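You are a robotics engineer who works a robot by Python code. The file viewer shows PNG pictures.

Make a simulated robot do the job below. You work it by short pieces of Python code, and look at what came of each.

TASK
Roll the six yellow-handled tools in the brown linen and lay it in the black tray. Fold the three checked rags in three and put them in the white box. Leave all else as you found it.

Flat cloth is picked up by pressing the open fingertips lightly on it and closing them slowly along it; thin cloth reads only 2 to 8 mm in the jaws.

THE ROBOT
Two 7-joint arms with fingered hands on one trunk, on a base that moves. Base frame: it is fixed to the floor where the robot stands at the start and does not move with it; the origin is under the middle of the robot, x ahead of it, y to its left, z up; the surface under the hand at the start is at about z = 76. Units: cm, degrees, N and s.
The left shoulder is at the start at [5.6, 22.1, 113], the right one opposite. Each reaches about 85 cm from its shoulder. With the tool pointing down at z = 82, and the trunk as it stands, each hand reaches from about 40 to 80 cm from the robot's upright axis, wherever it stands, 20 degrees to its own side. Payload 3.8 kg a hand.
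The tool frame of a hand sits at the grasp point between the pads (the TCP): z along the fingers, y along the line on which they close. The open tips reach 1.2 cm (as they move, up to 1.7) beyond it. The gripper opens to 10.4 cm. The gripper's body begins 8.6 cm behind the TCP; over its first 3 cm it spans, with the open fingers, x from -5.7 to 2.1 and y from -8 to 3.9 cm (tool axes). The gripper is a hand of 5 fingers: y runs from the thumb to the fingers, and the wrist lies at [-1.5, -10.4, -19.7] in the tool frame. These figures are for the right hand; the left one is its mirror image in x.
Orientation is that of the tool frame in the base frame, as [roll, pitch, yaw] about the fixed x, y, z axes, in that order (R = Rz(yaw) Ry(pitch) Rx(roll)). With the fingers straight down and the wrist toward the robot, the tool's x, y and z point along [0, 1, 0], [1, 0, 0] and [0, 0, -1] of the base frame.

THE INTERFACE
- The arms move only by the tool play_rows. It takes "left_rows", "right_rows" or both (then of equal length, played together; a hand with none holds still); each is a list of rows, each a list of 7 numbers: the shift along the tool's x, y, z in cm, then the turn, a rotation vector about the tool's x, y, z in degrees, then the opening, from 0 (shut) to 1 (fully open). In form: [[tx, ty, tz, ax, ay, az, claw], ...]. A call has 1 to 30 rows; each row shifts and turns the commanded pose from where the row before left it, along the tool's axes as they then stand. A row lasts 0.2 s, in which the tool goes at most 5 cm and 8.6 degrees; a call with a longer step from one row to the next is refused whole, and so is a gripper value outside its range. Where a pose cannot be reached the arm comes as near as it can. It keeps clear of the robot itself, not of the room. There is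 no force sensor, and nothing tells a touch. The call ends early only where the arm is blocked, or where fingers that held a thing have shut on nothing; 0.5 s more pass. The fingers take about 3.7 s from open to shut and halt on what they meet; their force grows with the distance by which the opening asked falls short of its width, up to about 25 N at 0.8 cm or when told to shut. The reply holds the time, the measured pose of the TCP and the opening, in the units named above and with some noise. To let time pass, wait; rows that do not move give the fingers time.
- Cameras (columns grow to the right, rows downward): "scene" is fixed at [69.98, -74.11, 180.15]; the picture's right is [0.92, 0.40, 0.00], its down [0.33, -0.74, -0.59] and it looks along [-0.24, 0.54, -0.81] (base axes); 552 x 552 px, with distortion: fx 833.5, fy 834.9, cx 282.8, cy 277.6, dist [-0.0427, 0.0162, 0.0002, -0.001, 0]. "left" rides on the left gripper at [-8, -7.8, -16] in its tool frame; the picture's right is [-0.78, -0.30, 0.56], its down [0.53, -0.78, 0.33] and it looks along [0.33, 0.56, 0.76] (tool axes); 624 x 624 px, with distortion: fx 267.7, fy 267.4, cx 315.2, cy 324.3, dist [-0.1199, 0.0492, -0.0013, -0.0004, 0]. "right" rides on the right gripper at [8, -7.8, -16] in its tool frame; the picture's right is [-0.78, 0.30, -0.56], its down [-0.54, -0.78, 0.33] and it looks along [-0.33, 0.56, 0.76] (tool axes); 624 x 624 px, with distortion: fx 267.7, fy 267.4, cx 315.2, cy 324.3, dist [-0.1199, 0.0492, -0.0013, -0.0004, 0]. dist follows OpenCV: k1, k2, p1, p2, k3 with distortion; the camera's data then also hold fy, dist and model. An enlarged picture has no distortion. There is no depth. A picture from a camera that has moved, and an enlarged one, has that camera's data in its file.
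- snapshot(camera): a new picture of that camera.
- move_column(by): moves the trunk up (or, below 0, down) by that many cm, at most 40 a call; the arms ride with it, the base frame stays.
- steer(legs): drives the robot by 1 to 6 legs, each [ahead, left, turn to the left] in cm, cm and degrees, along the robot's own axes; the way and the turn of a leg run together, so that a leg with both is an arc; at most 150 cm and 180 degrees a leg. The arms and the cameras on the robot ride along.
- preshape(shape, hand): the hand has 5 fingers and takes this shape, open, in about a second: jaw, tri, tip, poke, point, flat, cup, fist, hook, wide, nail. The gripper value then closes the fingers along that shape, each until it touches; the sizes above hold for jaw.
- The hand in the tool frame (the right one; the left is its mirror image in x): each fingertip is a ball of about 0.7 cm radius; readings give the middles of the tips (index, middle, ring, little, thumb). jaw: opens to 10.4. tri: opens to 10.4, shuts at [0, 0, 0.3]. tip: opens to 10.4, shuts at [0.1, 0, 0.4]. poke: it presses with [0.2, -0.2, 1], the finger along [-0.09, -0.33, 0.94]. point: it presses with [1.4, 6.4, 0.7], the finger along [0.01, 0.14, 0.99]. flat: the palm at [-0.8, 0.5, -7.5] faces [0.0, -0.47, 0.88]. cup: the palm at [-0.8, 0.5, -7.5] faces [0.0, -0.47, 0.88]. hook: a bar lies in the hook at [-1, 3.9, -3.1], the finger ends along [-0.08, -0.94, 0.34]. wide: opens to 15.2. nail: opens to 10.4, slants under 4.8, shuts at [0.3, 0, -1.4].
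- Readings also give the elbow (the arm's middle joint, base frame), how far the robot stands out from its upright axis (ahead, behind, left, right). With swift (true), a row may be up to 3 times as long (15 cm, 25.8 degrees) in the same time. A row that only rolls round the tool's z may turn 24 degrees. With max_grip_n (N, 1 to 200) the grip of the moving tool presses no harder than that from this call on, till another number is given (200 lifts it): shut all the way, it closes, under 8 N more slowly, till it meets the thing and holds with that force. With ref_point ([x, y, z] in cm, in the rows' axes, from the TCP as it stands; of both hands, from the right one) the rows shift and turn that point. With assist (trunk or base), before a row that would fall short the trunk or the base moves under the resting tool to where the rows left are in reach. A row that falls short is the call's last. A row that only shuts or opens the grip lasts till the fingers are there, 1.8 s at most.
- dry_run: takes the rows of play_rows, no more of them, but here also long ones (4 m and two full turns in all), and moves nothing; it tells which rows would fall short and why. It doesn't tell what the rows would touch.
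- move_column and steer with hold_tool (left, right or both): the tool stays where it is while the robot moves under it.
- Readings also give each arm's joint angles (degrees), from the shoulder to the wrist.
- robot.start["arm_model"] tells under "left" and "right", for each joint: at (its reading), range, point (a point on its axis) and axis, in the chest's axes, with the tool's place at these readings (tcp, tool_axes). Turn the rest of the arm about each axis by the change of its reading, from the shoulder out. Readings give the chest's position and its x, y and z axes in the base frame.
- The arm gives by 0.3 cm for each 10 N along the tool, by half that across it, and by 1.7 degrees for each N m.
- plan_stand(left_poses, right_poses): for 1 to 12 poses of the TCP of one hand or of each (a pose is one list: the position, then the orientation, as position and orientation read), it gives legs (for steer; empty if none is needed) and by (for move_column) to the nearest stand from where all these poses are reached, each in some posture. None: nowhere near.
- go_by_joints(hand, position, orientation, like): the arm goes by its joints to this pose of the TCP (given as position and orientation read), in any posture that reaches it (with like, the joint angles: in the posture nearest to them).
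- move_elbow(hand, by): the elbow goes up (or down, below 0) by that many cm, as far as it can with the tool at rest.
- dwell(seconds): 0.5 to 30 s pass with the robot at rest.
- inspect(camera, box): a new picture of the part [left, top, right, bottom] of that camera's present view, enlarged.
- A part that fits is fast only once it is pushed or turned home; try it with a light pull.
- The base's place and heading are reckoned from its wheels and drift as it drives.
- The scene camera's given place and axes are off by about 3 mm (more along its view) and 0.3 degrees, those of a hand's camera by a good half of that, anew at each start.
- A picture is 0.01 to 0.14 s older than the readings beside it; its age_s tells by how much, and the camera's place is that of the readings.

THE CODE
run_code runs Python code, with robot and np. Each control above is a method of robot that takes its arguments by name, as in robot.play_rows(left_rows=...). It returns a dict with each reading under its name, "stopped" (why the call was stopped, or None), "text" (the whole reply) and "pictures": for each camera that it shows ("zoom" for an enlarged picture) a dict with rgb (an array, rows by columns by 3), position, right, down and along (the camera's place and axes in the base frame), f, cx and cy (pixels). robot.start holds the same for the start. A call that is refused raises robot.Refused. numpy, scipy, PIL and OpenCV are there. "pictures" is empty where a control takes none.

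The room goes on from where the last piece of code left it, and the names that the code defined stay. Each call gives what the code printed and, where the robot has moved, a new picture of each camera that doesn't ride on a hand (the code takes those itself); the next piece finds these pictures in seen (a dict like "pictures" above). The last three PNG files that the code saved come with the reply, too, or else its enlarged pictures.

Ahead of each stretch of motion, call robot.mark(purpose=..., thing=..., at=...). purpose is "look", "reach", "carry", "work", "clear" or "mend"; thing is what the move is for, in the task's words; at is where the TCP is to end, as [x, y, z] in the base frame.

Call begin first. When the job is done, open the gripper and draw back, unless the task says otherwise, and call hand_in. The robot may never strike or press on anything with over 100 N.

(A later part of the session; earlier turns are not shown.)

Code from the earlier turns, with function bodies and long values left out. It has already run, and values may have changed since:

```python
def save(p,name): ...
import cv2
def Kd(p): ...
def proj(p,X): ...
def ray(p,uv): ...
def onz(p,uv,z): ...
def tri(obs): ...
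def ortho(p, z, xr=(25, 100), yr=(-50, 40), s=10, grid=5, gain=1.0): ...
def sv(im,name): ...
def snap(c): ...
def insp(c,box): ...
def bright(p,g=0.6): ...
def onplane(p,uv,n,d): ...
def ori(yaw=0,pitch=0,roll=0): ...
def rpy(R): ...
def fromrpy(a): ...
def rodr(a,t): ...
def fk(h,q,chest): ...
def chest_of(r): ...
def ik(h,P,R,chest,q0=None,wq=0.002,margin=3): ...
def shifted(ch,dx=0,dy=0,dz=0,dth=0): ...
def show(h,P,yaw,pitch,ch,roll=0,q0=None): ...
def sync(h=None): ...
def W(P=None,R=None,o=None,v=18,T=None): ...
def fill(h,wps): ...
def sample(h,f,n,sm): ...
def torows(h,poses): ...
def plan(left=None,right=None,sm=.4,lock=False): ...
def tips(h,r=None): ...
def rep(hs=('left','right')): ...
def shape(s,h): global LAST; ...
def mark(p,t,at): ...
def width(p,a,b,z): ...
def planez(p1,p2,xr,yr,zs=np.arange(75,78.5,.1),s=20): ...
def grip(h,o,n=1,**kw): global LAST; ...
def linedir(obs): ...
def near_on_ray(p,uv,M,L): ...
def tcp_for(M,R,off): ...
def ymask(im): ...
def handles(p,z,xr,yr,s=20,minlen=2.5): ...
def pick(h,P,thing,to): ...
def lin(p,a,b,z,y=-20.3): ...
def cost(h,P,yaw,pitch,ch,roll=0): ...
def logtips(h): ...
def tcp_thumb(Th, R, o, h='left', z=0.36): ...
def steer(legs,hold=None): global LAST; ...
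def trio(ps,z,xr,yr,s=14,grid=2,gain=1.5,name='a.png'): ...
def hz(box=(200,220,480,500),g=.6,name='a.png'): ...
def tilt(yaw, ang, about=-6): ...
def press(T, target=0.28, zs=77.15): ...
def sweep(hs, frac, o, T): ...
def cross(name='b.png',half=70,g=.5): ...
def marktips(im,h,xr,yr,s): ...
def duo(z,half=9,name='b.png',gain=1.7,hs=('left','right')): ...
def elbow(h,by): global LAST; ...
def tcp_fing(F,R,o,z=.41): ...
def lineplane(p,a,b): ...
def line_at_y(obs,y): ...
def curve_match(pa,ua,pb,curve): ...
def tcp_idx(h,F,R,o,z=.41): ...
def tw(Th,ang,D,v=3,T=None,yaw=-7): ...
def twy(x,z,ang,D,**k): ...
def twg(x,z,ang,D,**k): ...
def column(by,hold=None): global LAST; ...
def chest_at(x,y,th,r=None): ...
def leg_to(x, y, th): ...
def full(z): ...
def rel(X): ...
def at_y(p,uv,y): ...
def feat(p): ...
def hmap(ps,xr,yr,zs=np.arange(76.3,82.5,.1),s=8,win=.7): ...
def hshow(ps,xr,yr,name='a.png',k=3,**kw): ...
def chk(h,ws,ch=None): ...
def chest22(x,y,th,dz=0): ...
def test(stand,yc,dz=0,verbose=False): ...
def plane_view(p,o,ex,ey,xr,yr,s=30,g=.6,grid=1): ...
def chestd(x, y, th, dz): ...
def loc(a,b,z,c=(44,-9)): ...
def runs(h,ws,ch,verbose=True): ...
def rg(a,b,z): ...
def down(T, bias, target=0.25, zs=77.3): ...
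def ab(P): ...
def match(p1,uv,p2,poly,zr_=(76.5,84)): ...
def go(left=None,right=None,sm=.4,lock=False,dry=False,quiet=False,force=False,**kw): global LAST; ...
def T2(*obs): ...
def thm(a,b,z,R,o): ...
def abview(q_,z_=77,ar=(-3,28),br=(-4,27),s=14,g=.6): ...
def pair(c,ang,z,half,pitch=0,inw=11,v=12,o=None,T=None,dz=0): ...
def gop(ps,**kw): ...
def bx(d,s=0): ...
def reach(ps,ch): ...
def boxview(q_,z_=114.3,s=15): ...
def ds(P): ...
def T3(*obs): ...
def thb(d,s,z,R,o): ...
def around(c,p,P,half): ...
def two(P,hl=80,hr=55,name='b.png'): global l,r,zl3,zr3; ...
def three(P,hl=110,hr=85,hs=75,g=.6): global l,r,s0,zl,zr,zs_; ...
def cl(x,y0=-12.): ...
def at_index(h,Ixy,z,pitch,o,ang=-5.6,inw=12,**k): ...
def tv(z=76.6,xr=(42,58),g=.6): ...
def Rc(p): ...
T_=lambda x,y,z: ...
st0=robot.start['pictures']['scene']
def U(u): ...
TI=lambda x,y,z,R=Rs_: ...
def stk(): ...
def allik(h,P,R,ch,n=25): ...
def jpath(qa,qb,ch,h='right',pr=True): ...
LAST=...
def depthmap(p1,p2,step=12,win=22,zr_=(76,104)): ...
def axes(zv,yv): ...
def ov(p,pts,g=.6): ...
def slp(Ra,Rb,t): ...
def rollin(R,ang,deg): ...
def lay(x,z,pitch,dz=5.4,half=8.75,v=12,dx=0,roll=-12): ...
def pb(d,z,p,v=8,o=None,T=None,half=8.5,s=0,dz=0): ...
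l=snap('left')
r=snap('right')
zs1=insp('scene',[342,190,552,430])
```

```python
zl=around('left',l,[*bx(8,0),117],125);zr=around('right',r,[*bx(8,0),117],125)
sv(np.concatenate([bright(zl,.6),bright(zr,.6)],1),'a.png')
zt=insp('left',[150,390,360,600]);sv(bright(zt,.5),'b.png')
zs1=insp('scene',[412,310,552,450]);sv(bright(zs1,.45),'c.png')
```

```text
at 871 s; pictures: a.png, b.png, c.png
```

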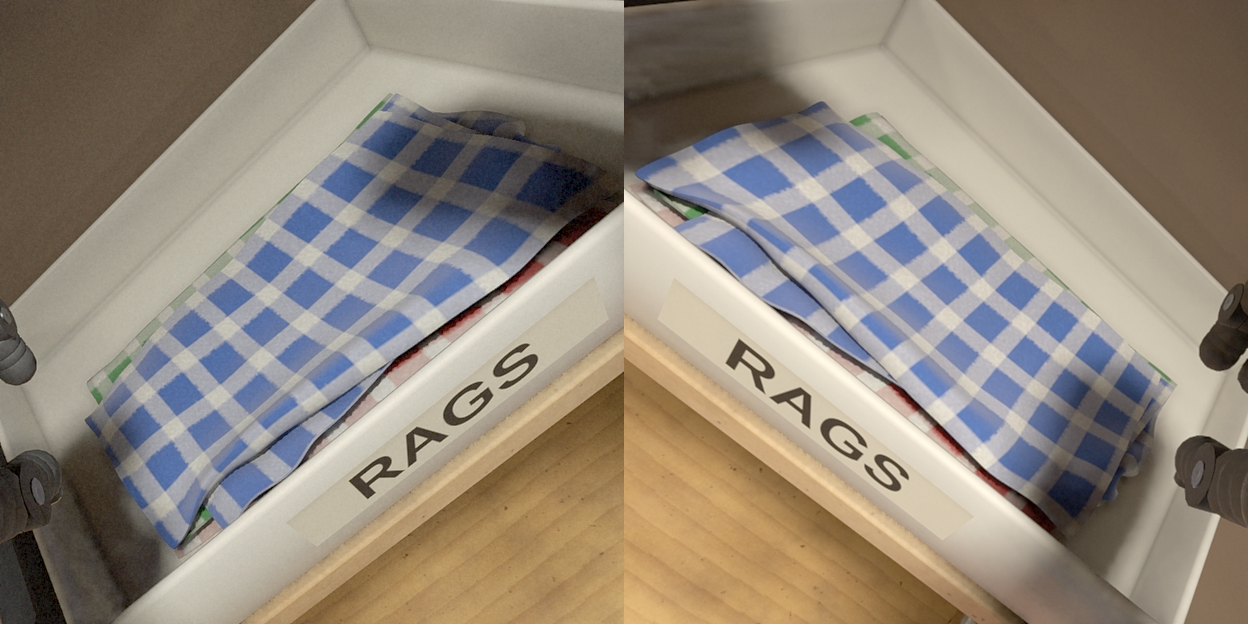

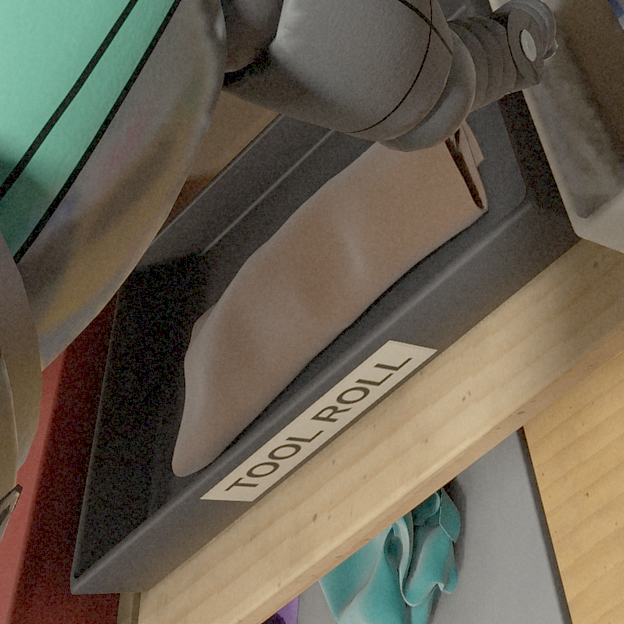

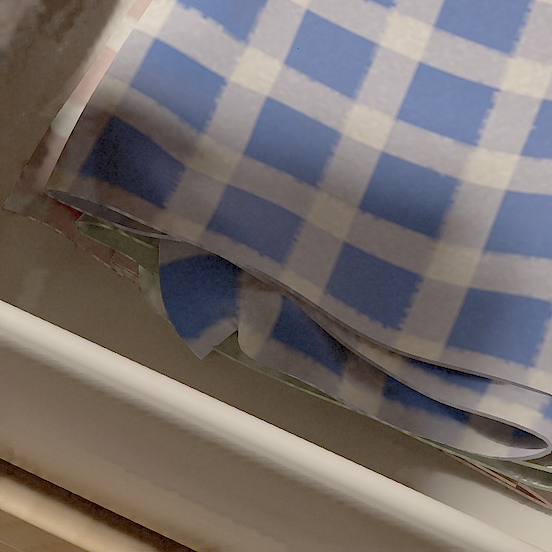

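```python
mark('clear','blue checked rag',(45,-33,122))
ok=go(left=[W((56,-4,130),ori(-16,16),.6,v=20),W((50,8,124),ori(-12,10),1,v=20)],right=[W((54,-32,129),ori(6,14),.6,v=18),W((45,-33,122),ori(-4,4),1,v=18)],lock=True)
stk();r=snap('right');sv(bright(r),'c.png')
```

```text
t 875.1
left pos [49.99, 8.02, 124.09] err [-0.01  0.02  0.09] [-0.2 -0.1  0. ] open 9.81 q [42.3, 48.3, -27.1, 132.8, 40.6, -96.7, 45.8] elbow [26.39, 37.21, 122.81]
   tips [[-0.57, 5.83, 0.32], [1.1, 5.88, 0.47], [2.76, 5.92, -0.01], [4.25, 5.71, -1.84], [0.01, -5.93, 0.14]]
right pos [45.0, -33.08, 122.17] err [ 0.   -0.08  0.17] [-0.3 -0.2  0.3] open 9.75 q [36.4, 52.4, -18.7, 125.2, 48.9, -92.5, 34.2] elbow [10.31, -49.01, 122.9]
   tips [[0.62, 5.84, 0.32], [-1.01, 5.93, 0.43], [-2.8, 5.88, -0.02], [-4.31, 5.65, -1.88], [-0.01, -5.95, 0.24]]
at 878 s; pictures: scene, b.png, a.png, c.png
```

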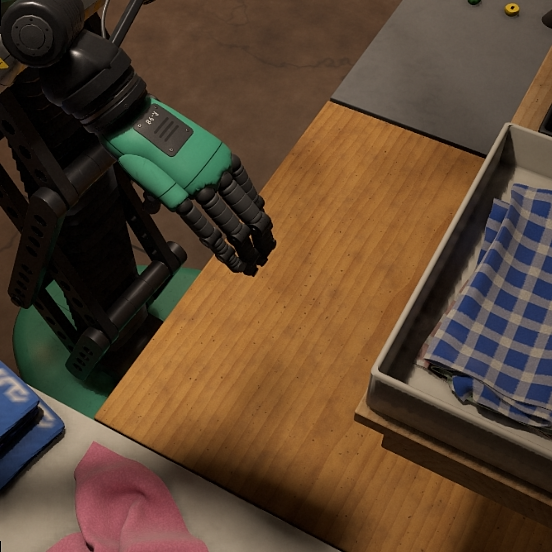

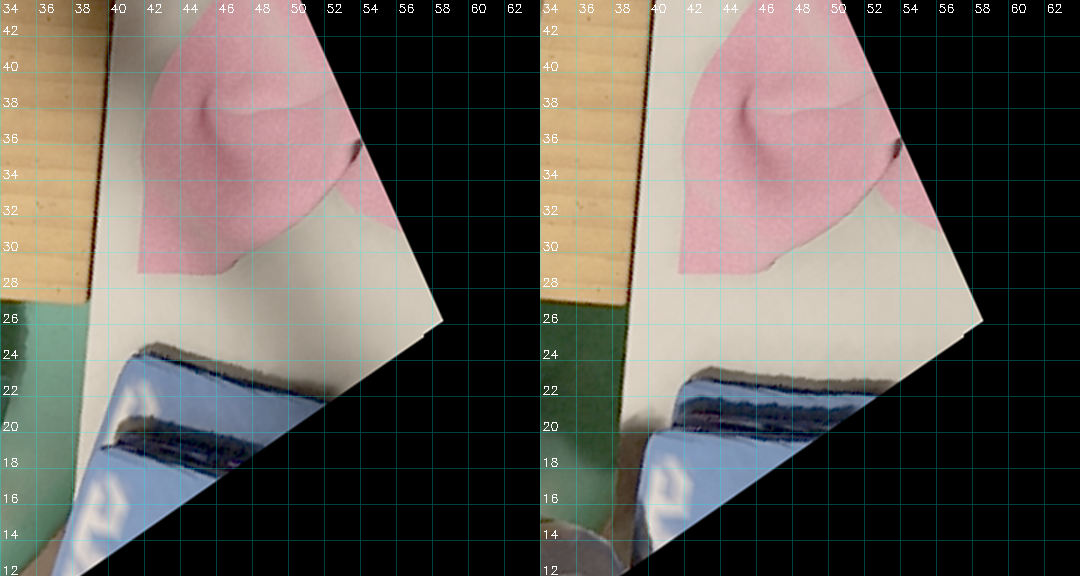

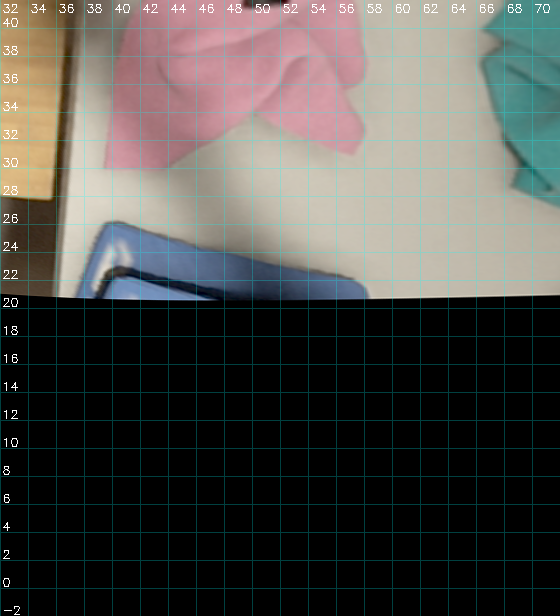

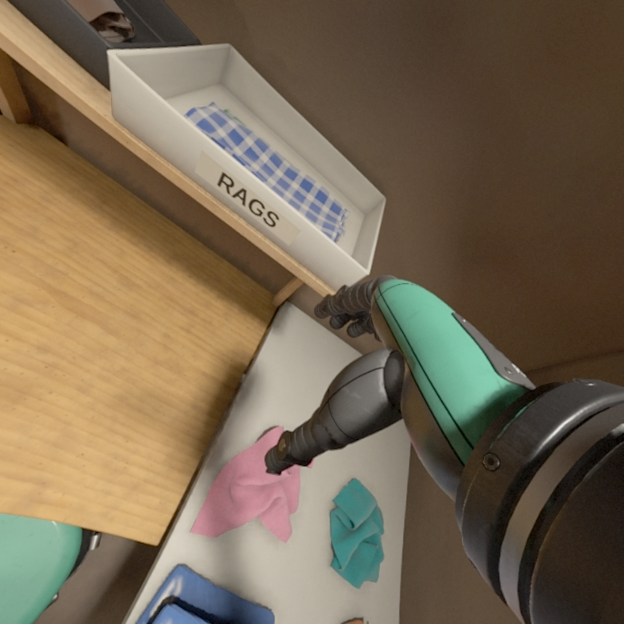

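```python
ch=chest_of(LAST)
ws=[((30,-36,110),40,-14),((15,-37,96),80,-30),((8,-38,88),84,-35),((8,-38,83.5),84,-35),((8.5,-44.5,83.5),84,-35)]
runs('right',ws,ch)
go(right=[W(p,ori(a,b),1,v=18) for p,a,b in ws],dry=True)
zs1=insp('scene',[0,350,130,480]);sv(bright(zs1,.5),'a.png')
print(np.shape(st0['rgb']));sv(cv2.resize(bright(st0,.5)[350:480,0:130],(552,552),interpolation=cv2.INTER_CUBIC),'b.png')
```

```text
r [ 30 -36 110] 40 -14 0.0 [ 31.  96. -41. 132.  92. -56. -13.] [ -3. -54. 138.]
r [ 15 -37  96] 80 -30 0.0 [ 12.  99. -59. 141.  61. -49. -36.] [ -3. -54. 139.]
r [  8 -38  88] 84 -35 0.0 [  2.  92. -70. 135.  32. -45. -25.] [ -3. -54. 134.]
r [  8. -38.  84.] 84 -35 0.0 [  1.  84. -71. 126.  29. -44. -26.] [ -3. -53. 130.]
r [  8. -44.  84.] 84 -35 0.0 [  2.  90. -70. 120.  41. -34. -38.] [ -3. -54. 134.]
20 rows; every row is in reach
(552, 552, 3)
at 880 s; pictures: scene, a.png, b.png
```

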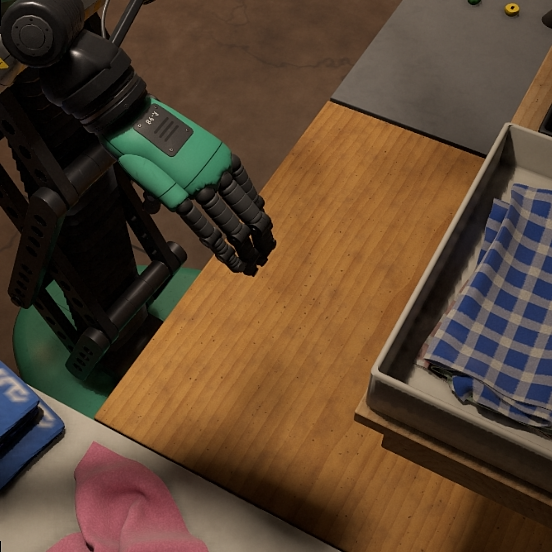

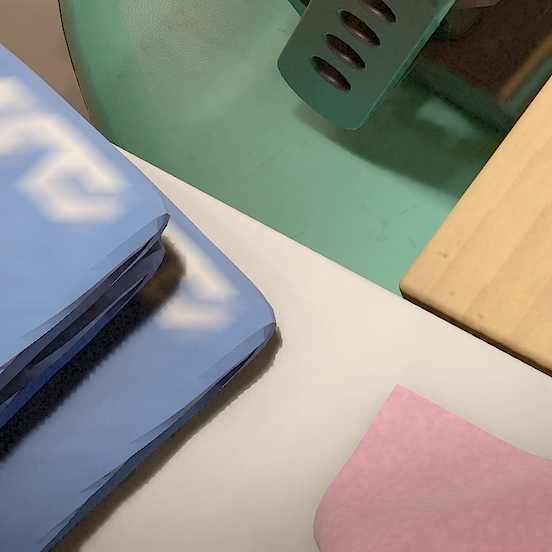

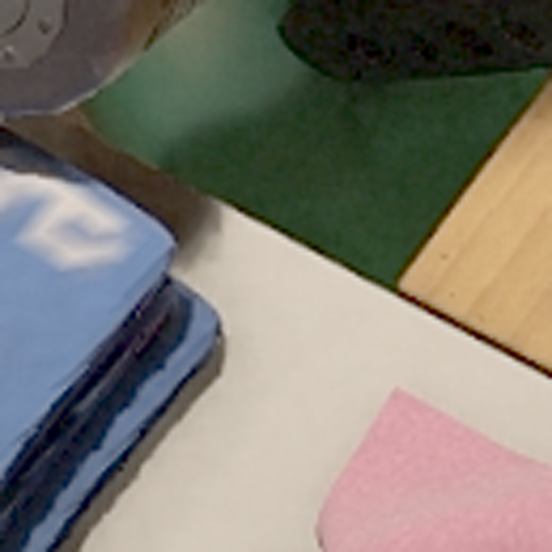

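```python
mark('mend','stack of folded shirts that the elbow shifted',(11,-37.5,92))
go(right=[W((30,-36,110),ori(40,-14),1,v=22),W((15,-37,96),ori(80,-30),1,v=18),W((11,-37.5,92),ori(84,-35),1,v=12)])
r=snap('right');print(r['position'],tips('right').round(1))
sv(np.concatenate([plane_view(r,[0,0,80.3],[0,-1,0],[1,0,0],(28,62),(-4,30),s=17,g=.55,grid=2),plane_view(r,[0,0,85],[0,-1,0],[1,0,0],(28,62),(-4,30),s=17,g=.55,grid=2)],1),'a.png');sv(bright(r),'b.png')
```

```text
t 885.1
right pos [11.02, -37.68, 92.14] err [ 0.02 -0.18  0.14] [ 0.2 -0.   0.1] open 10.14 q [-60.4, 51.6, 13.5, 139.8, 38.8, -74.1, -62.1] elbow [-16.59, -45.49, 125.0]
   tips [[0.6, 5.92, 0.32], [-1.01, 5.93, 0.43], [-2.8, 5.88, -0.02], [-4.31, 5.65, -1.88], [0.0, -5.97, 0.2]]
[  3.3  -34.16 109.68] [[ 10.9 -33.   88.5]
 [ 12.5 -33.2  88.4]
 [ 14.3 -33.2  88.8]
 [ 15.9 -32.4  90.5]
 [ 10.5 -42.7  95.4]]
at 886 s; pictures: scene, a.png, b.png
```

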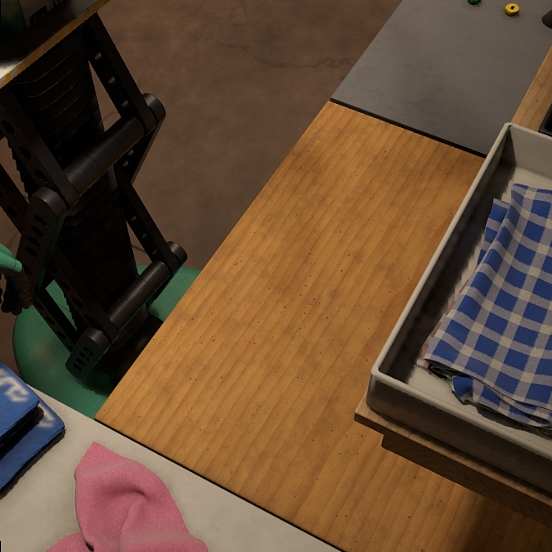

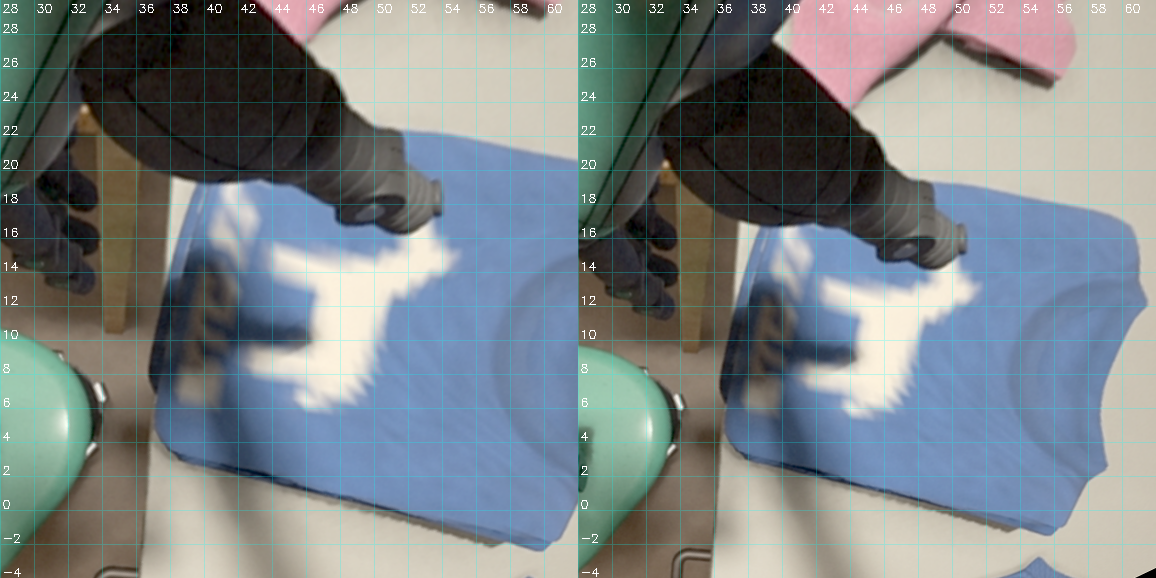

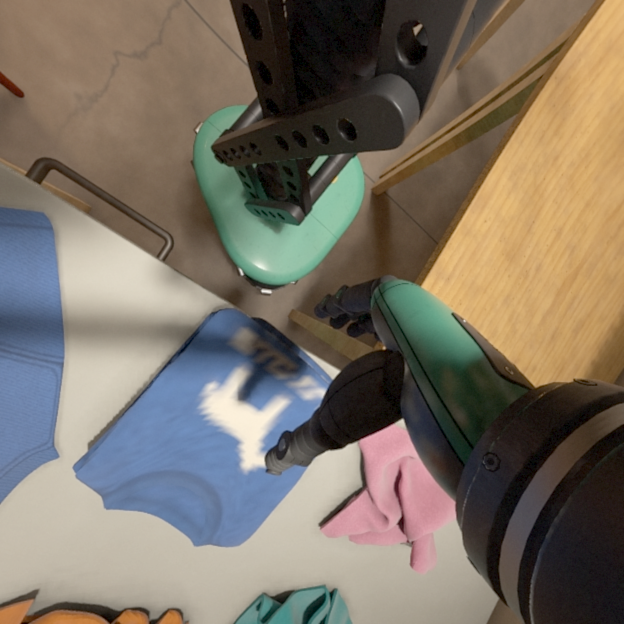

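```python
Rp=ori(85,-35);off=Rp@np.array([.6,5.92,.32])
f=lambda p:np.array(p,float)-off
mark('mend','stack of folded shirts that the elbow shifted',f((8.8,-39.3,79.9)))
ok=go(right=[W(f((8.7,-34.6,84)),Rp,1,v=10),W(f((8.6,-34.9,79.9)),v=6),W(f((8.6,-36,79.9)),v=3.5),W(f((8.8,-39.2,79.9)),v=3)],sm=.3)
print(tips('right').round(1))
stk();r=snap('right')
sv(np.concatenate([plane_view(r,[0,0,80.3],[0,-1,0],[1,0,0],(28,62),(-4,30),s=17,g=.55,grid=2),plane_view(r,[0,0,85],[0,-1,0],[1,0,0],(28,62),(-4,30),s=17,g=.55,grid=2)],1),'a.png');sv(bright(r),'c.png')
```

```text
t 890.2
right pos [9.02, -44.07, 83.78] err [ 0.03 -0.17  0.22] [ 0.2 -0.1  0.2] open 10.11 q [-58.7, 52.7, 9.2, 120.6, 41.6, -58.5, -73.5] elbow [-16.1, -45.83, 124.69]
   tips [[0.6, 5.92, 0.32], [-1.01, 5.93, 0.43], [-2.8, 5.88, -0.02], [-4.31, 5.65, -1.88], [0.0, -5.97, 0.2]]
[[  8.8 -39.4  80.1]
 [ 10.4 -39.5  80. ]
 [ 12.2 -39.5  80.4]
 [ 13.8 -38.7  82.1]
 [  8.6 -49.1  87. ]]
at 893 s; pictures: scene, b.png, a.png, c.png
```

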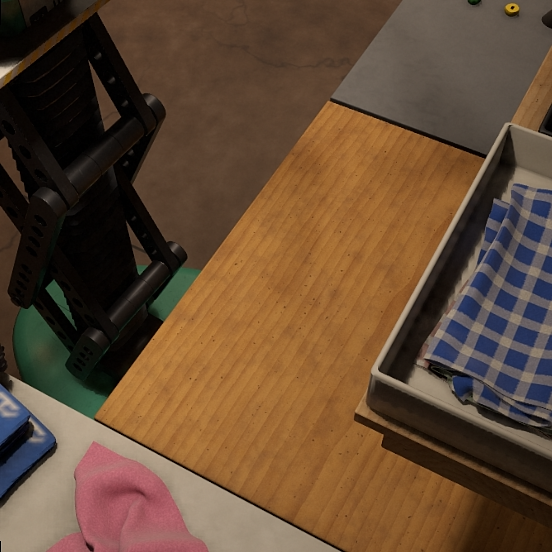

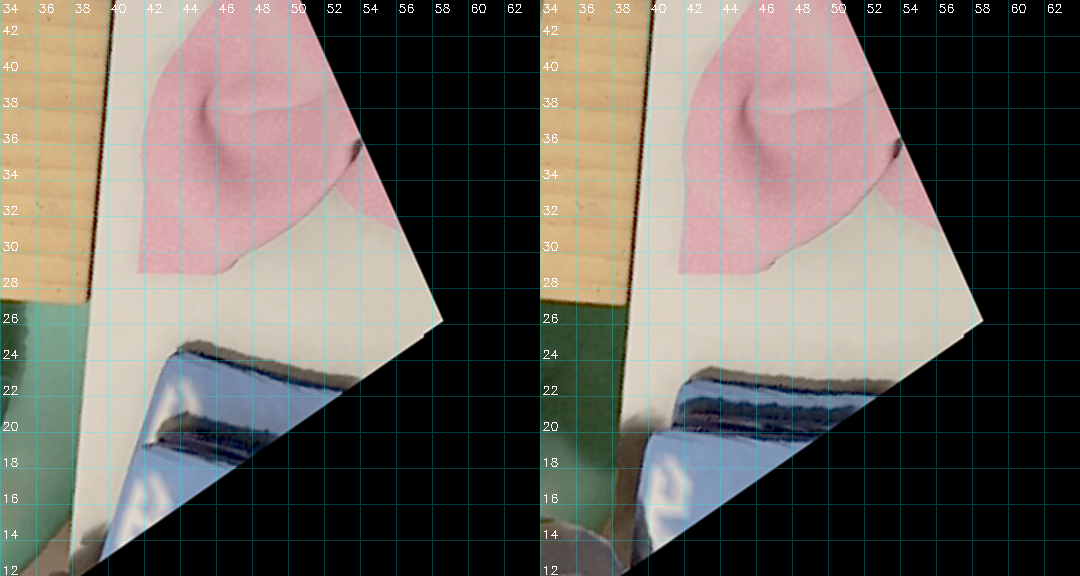

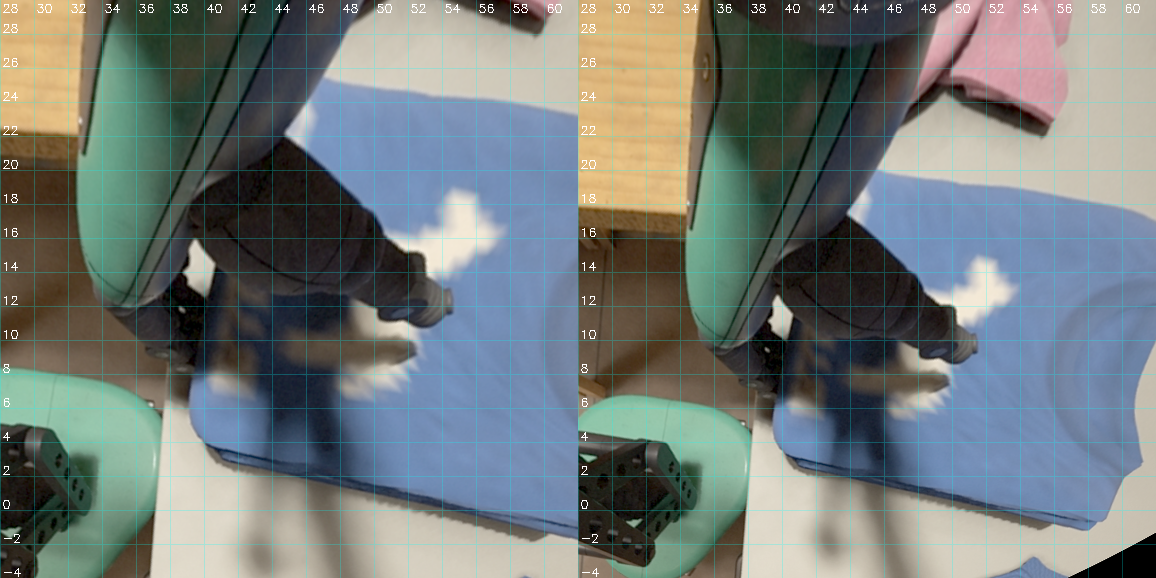

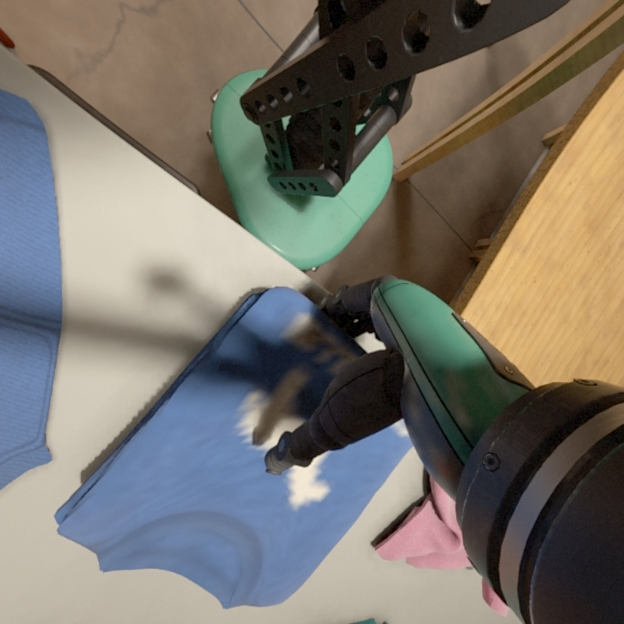

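```python
mark('clear','stack of folded shirts',(34,-34,110))
ok=go(right=[W(f((8.8,-37,80.6)),v=6),W(f((10,-35.5,87)),v=12),W((20,-37,99),ori(66,-24),1,v=18),W((34,-34,110),ori(28,-6),1,v=20)],sm=.4)
stk();l=snap('left');r=snap('right');sv(np.concatenate([bright(l),bright(r)],1),'c.png')
```

```text
t 897.1
right pos [34.03, -34.16, 110.22] err [ 0.03 -0.16  0.22] [ 0.  -0.1  0.1] open 10.14 q [-4.3, 45.3, 10.3, 131.9, 61.1, -89.8, -9.4] elbow [-1.2, -45.7, 115.78]
   tips [[0.6, 5.92, 0.32], [-1.01, 5.93, 0.43], [-2.8, 5.88, -0.02], [-4.31, 5.65, -1.88], [0.0, -5.97, 0.2]]
at 900 s; pictures: scene, b.png, a.png, c.png
```

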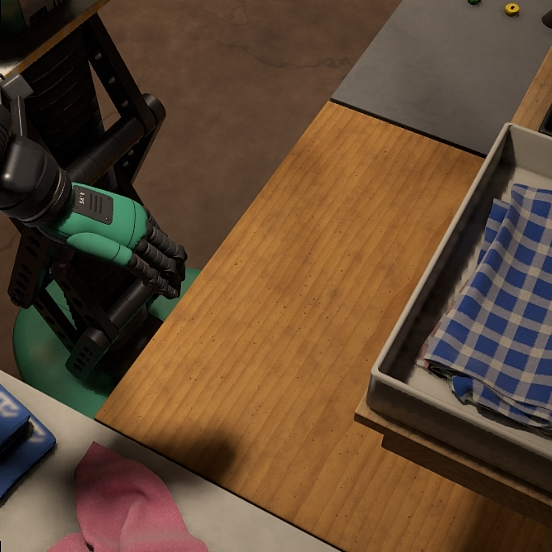

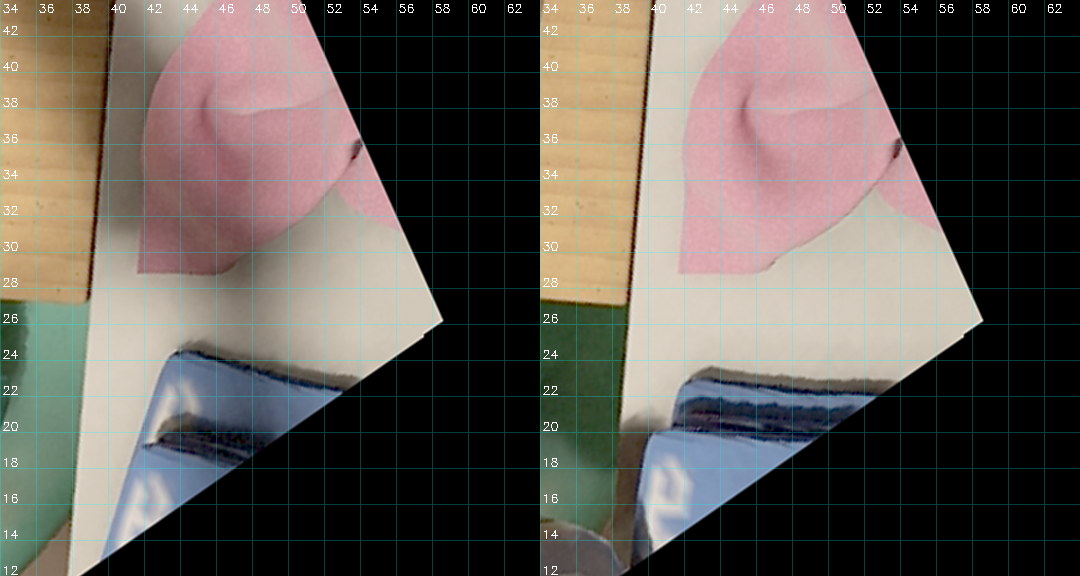

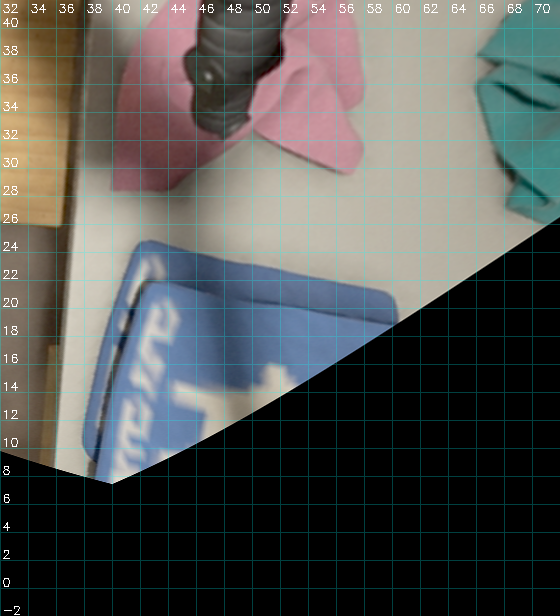

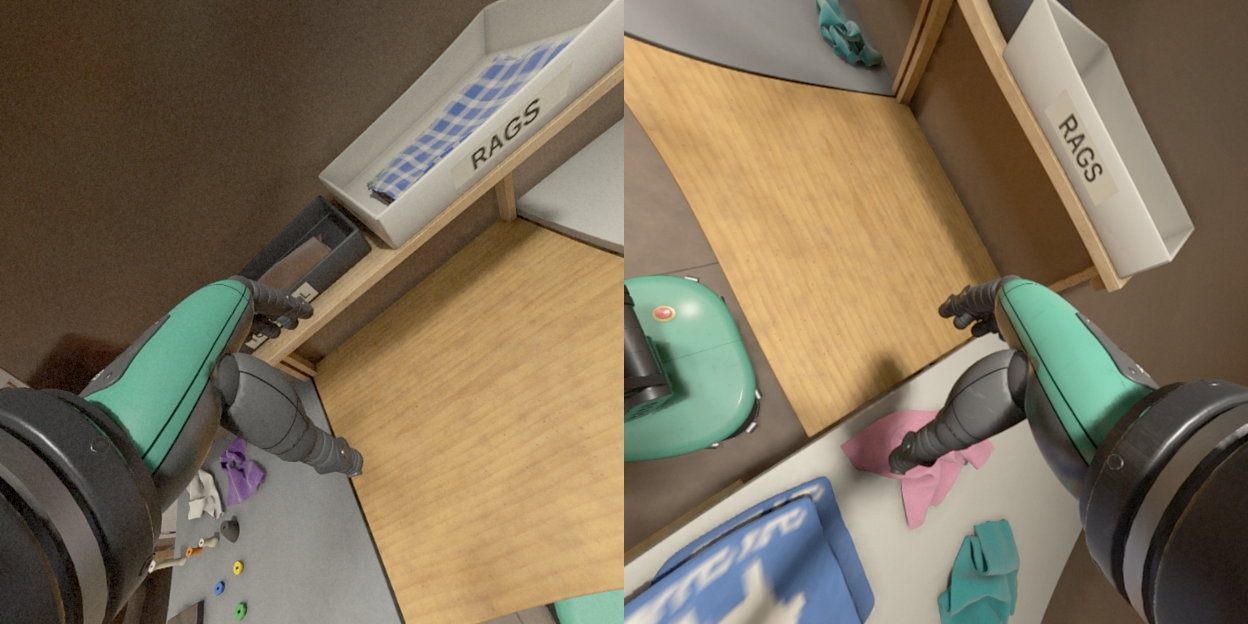

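Request:
hand_in()

```text
Handed in.
```

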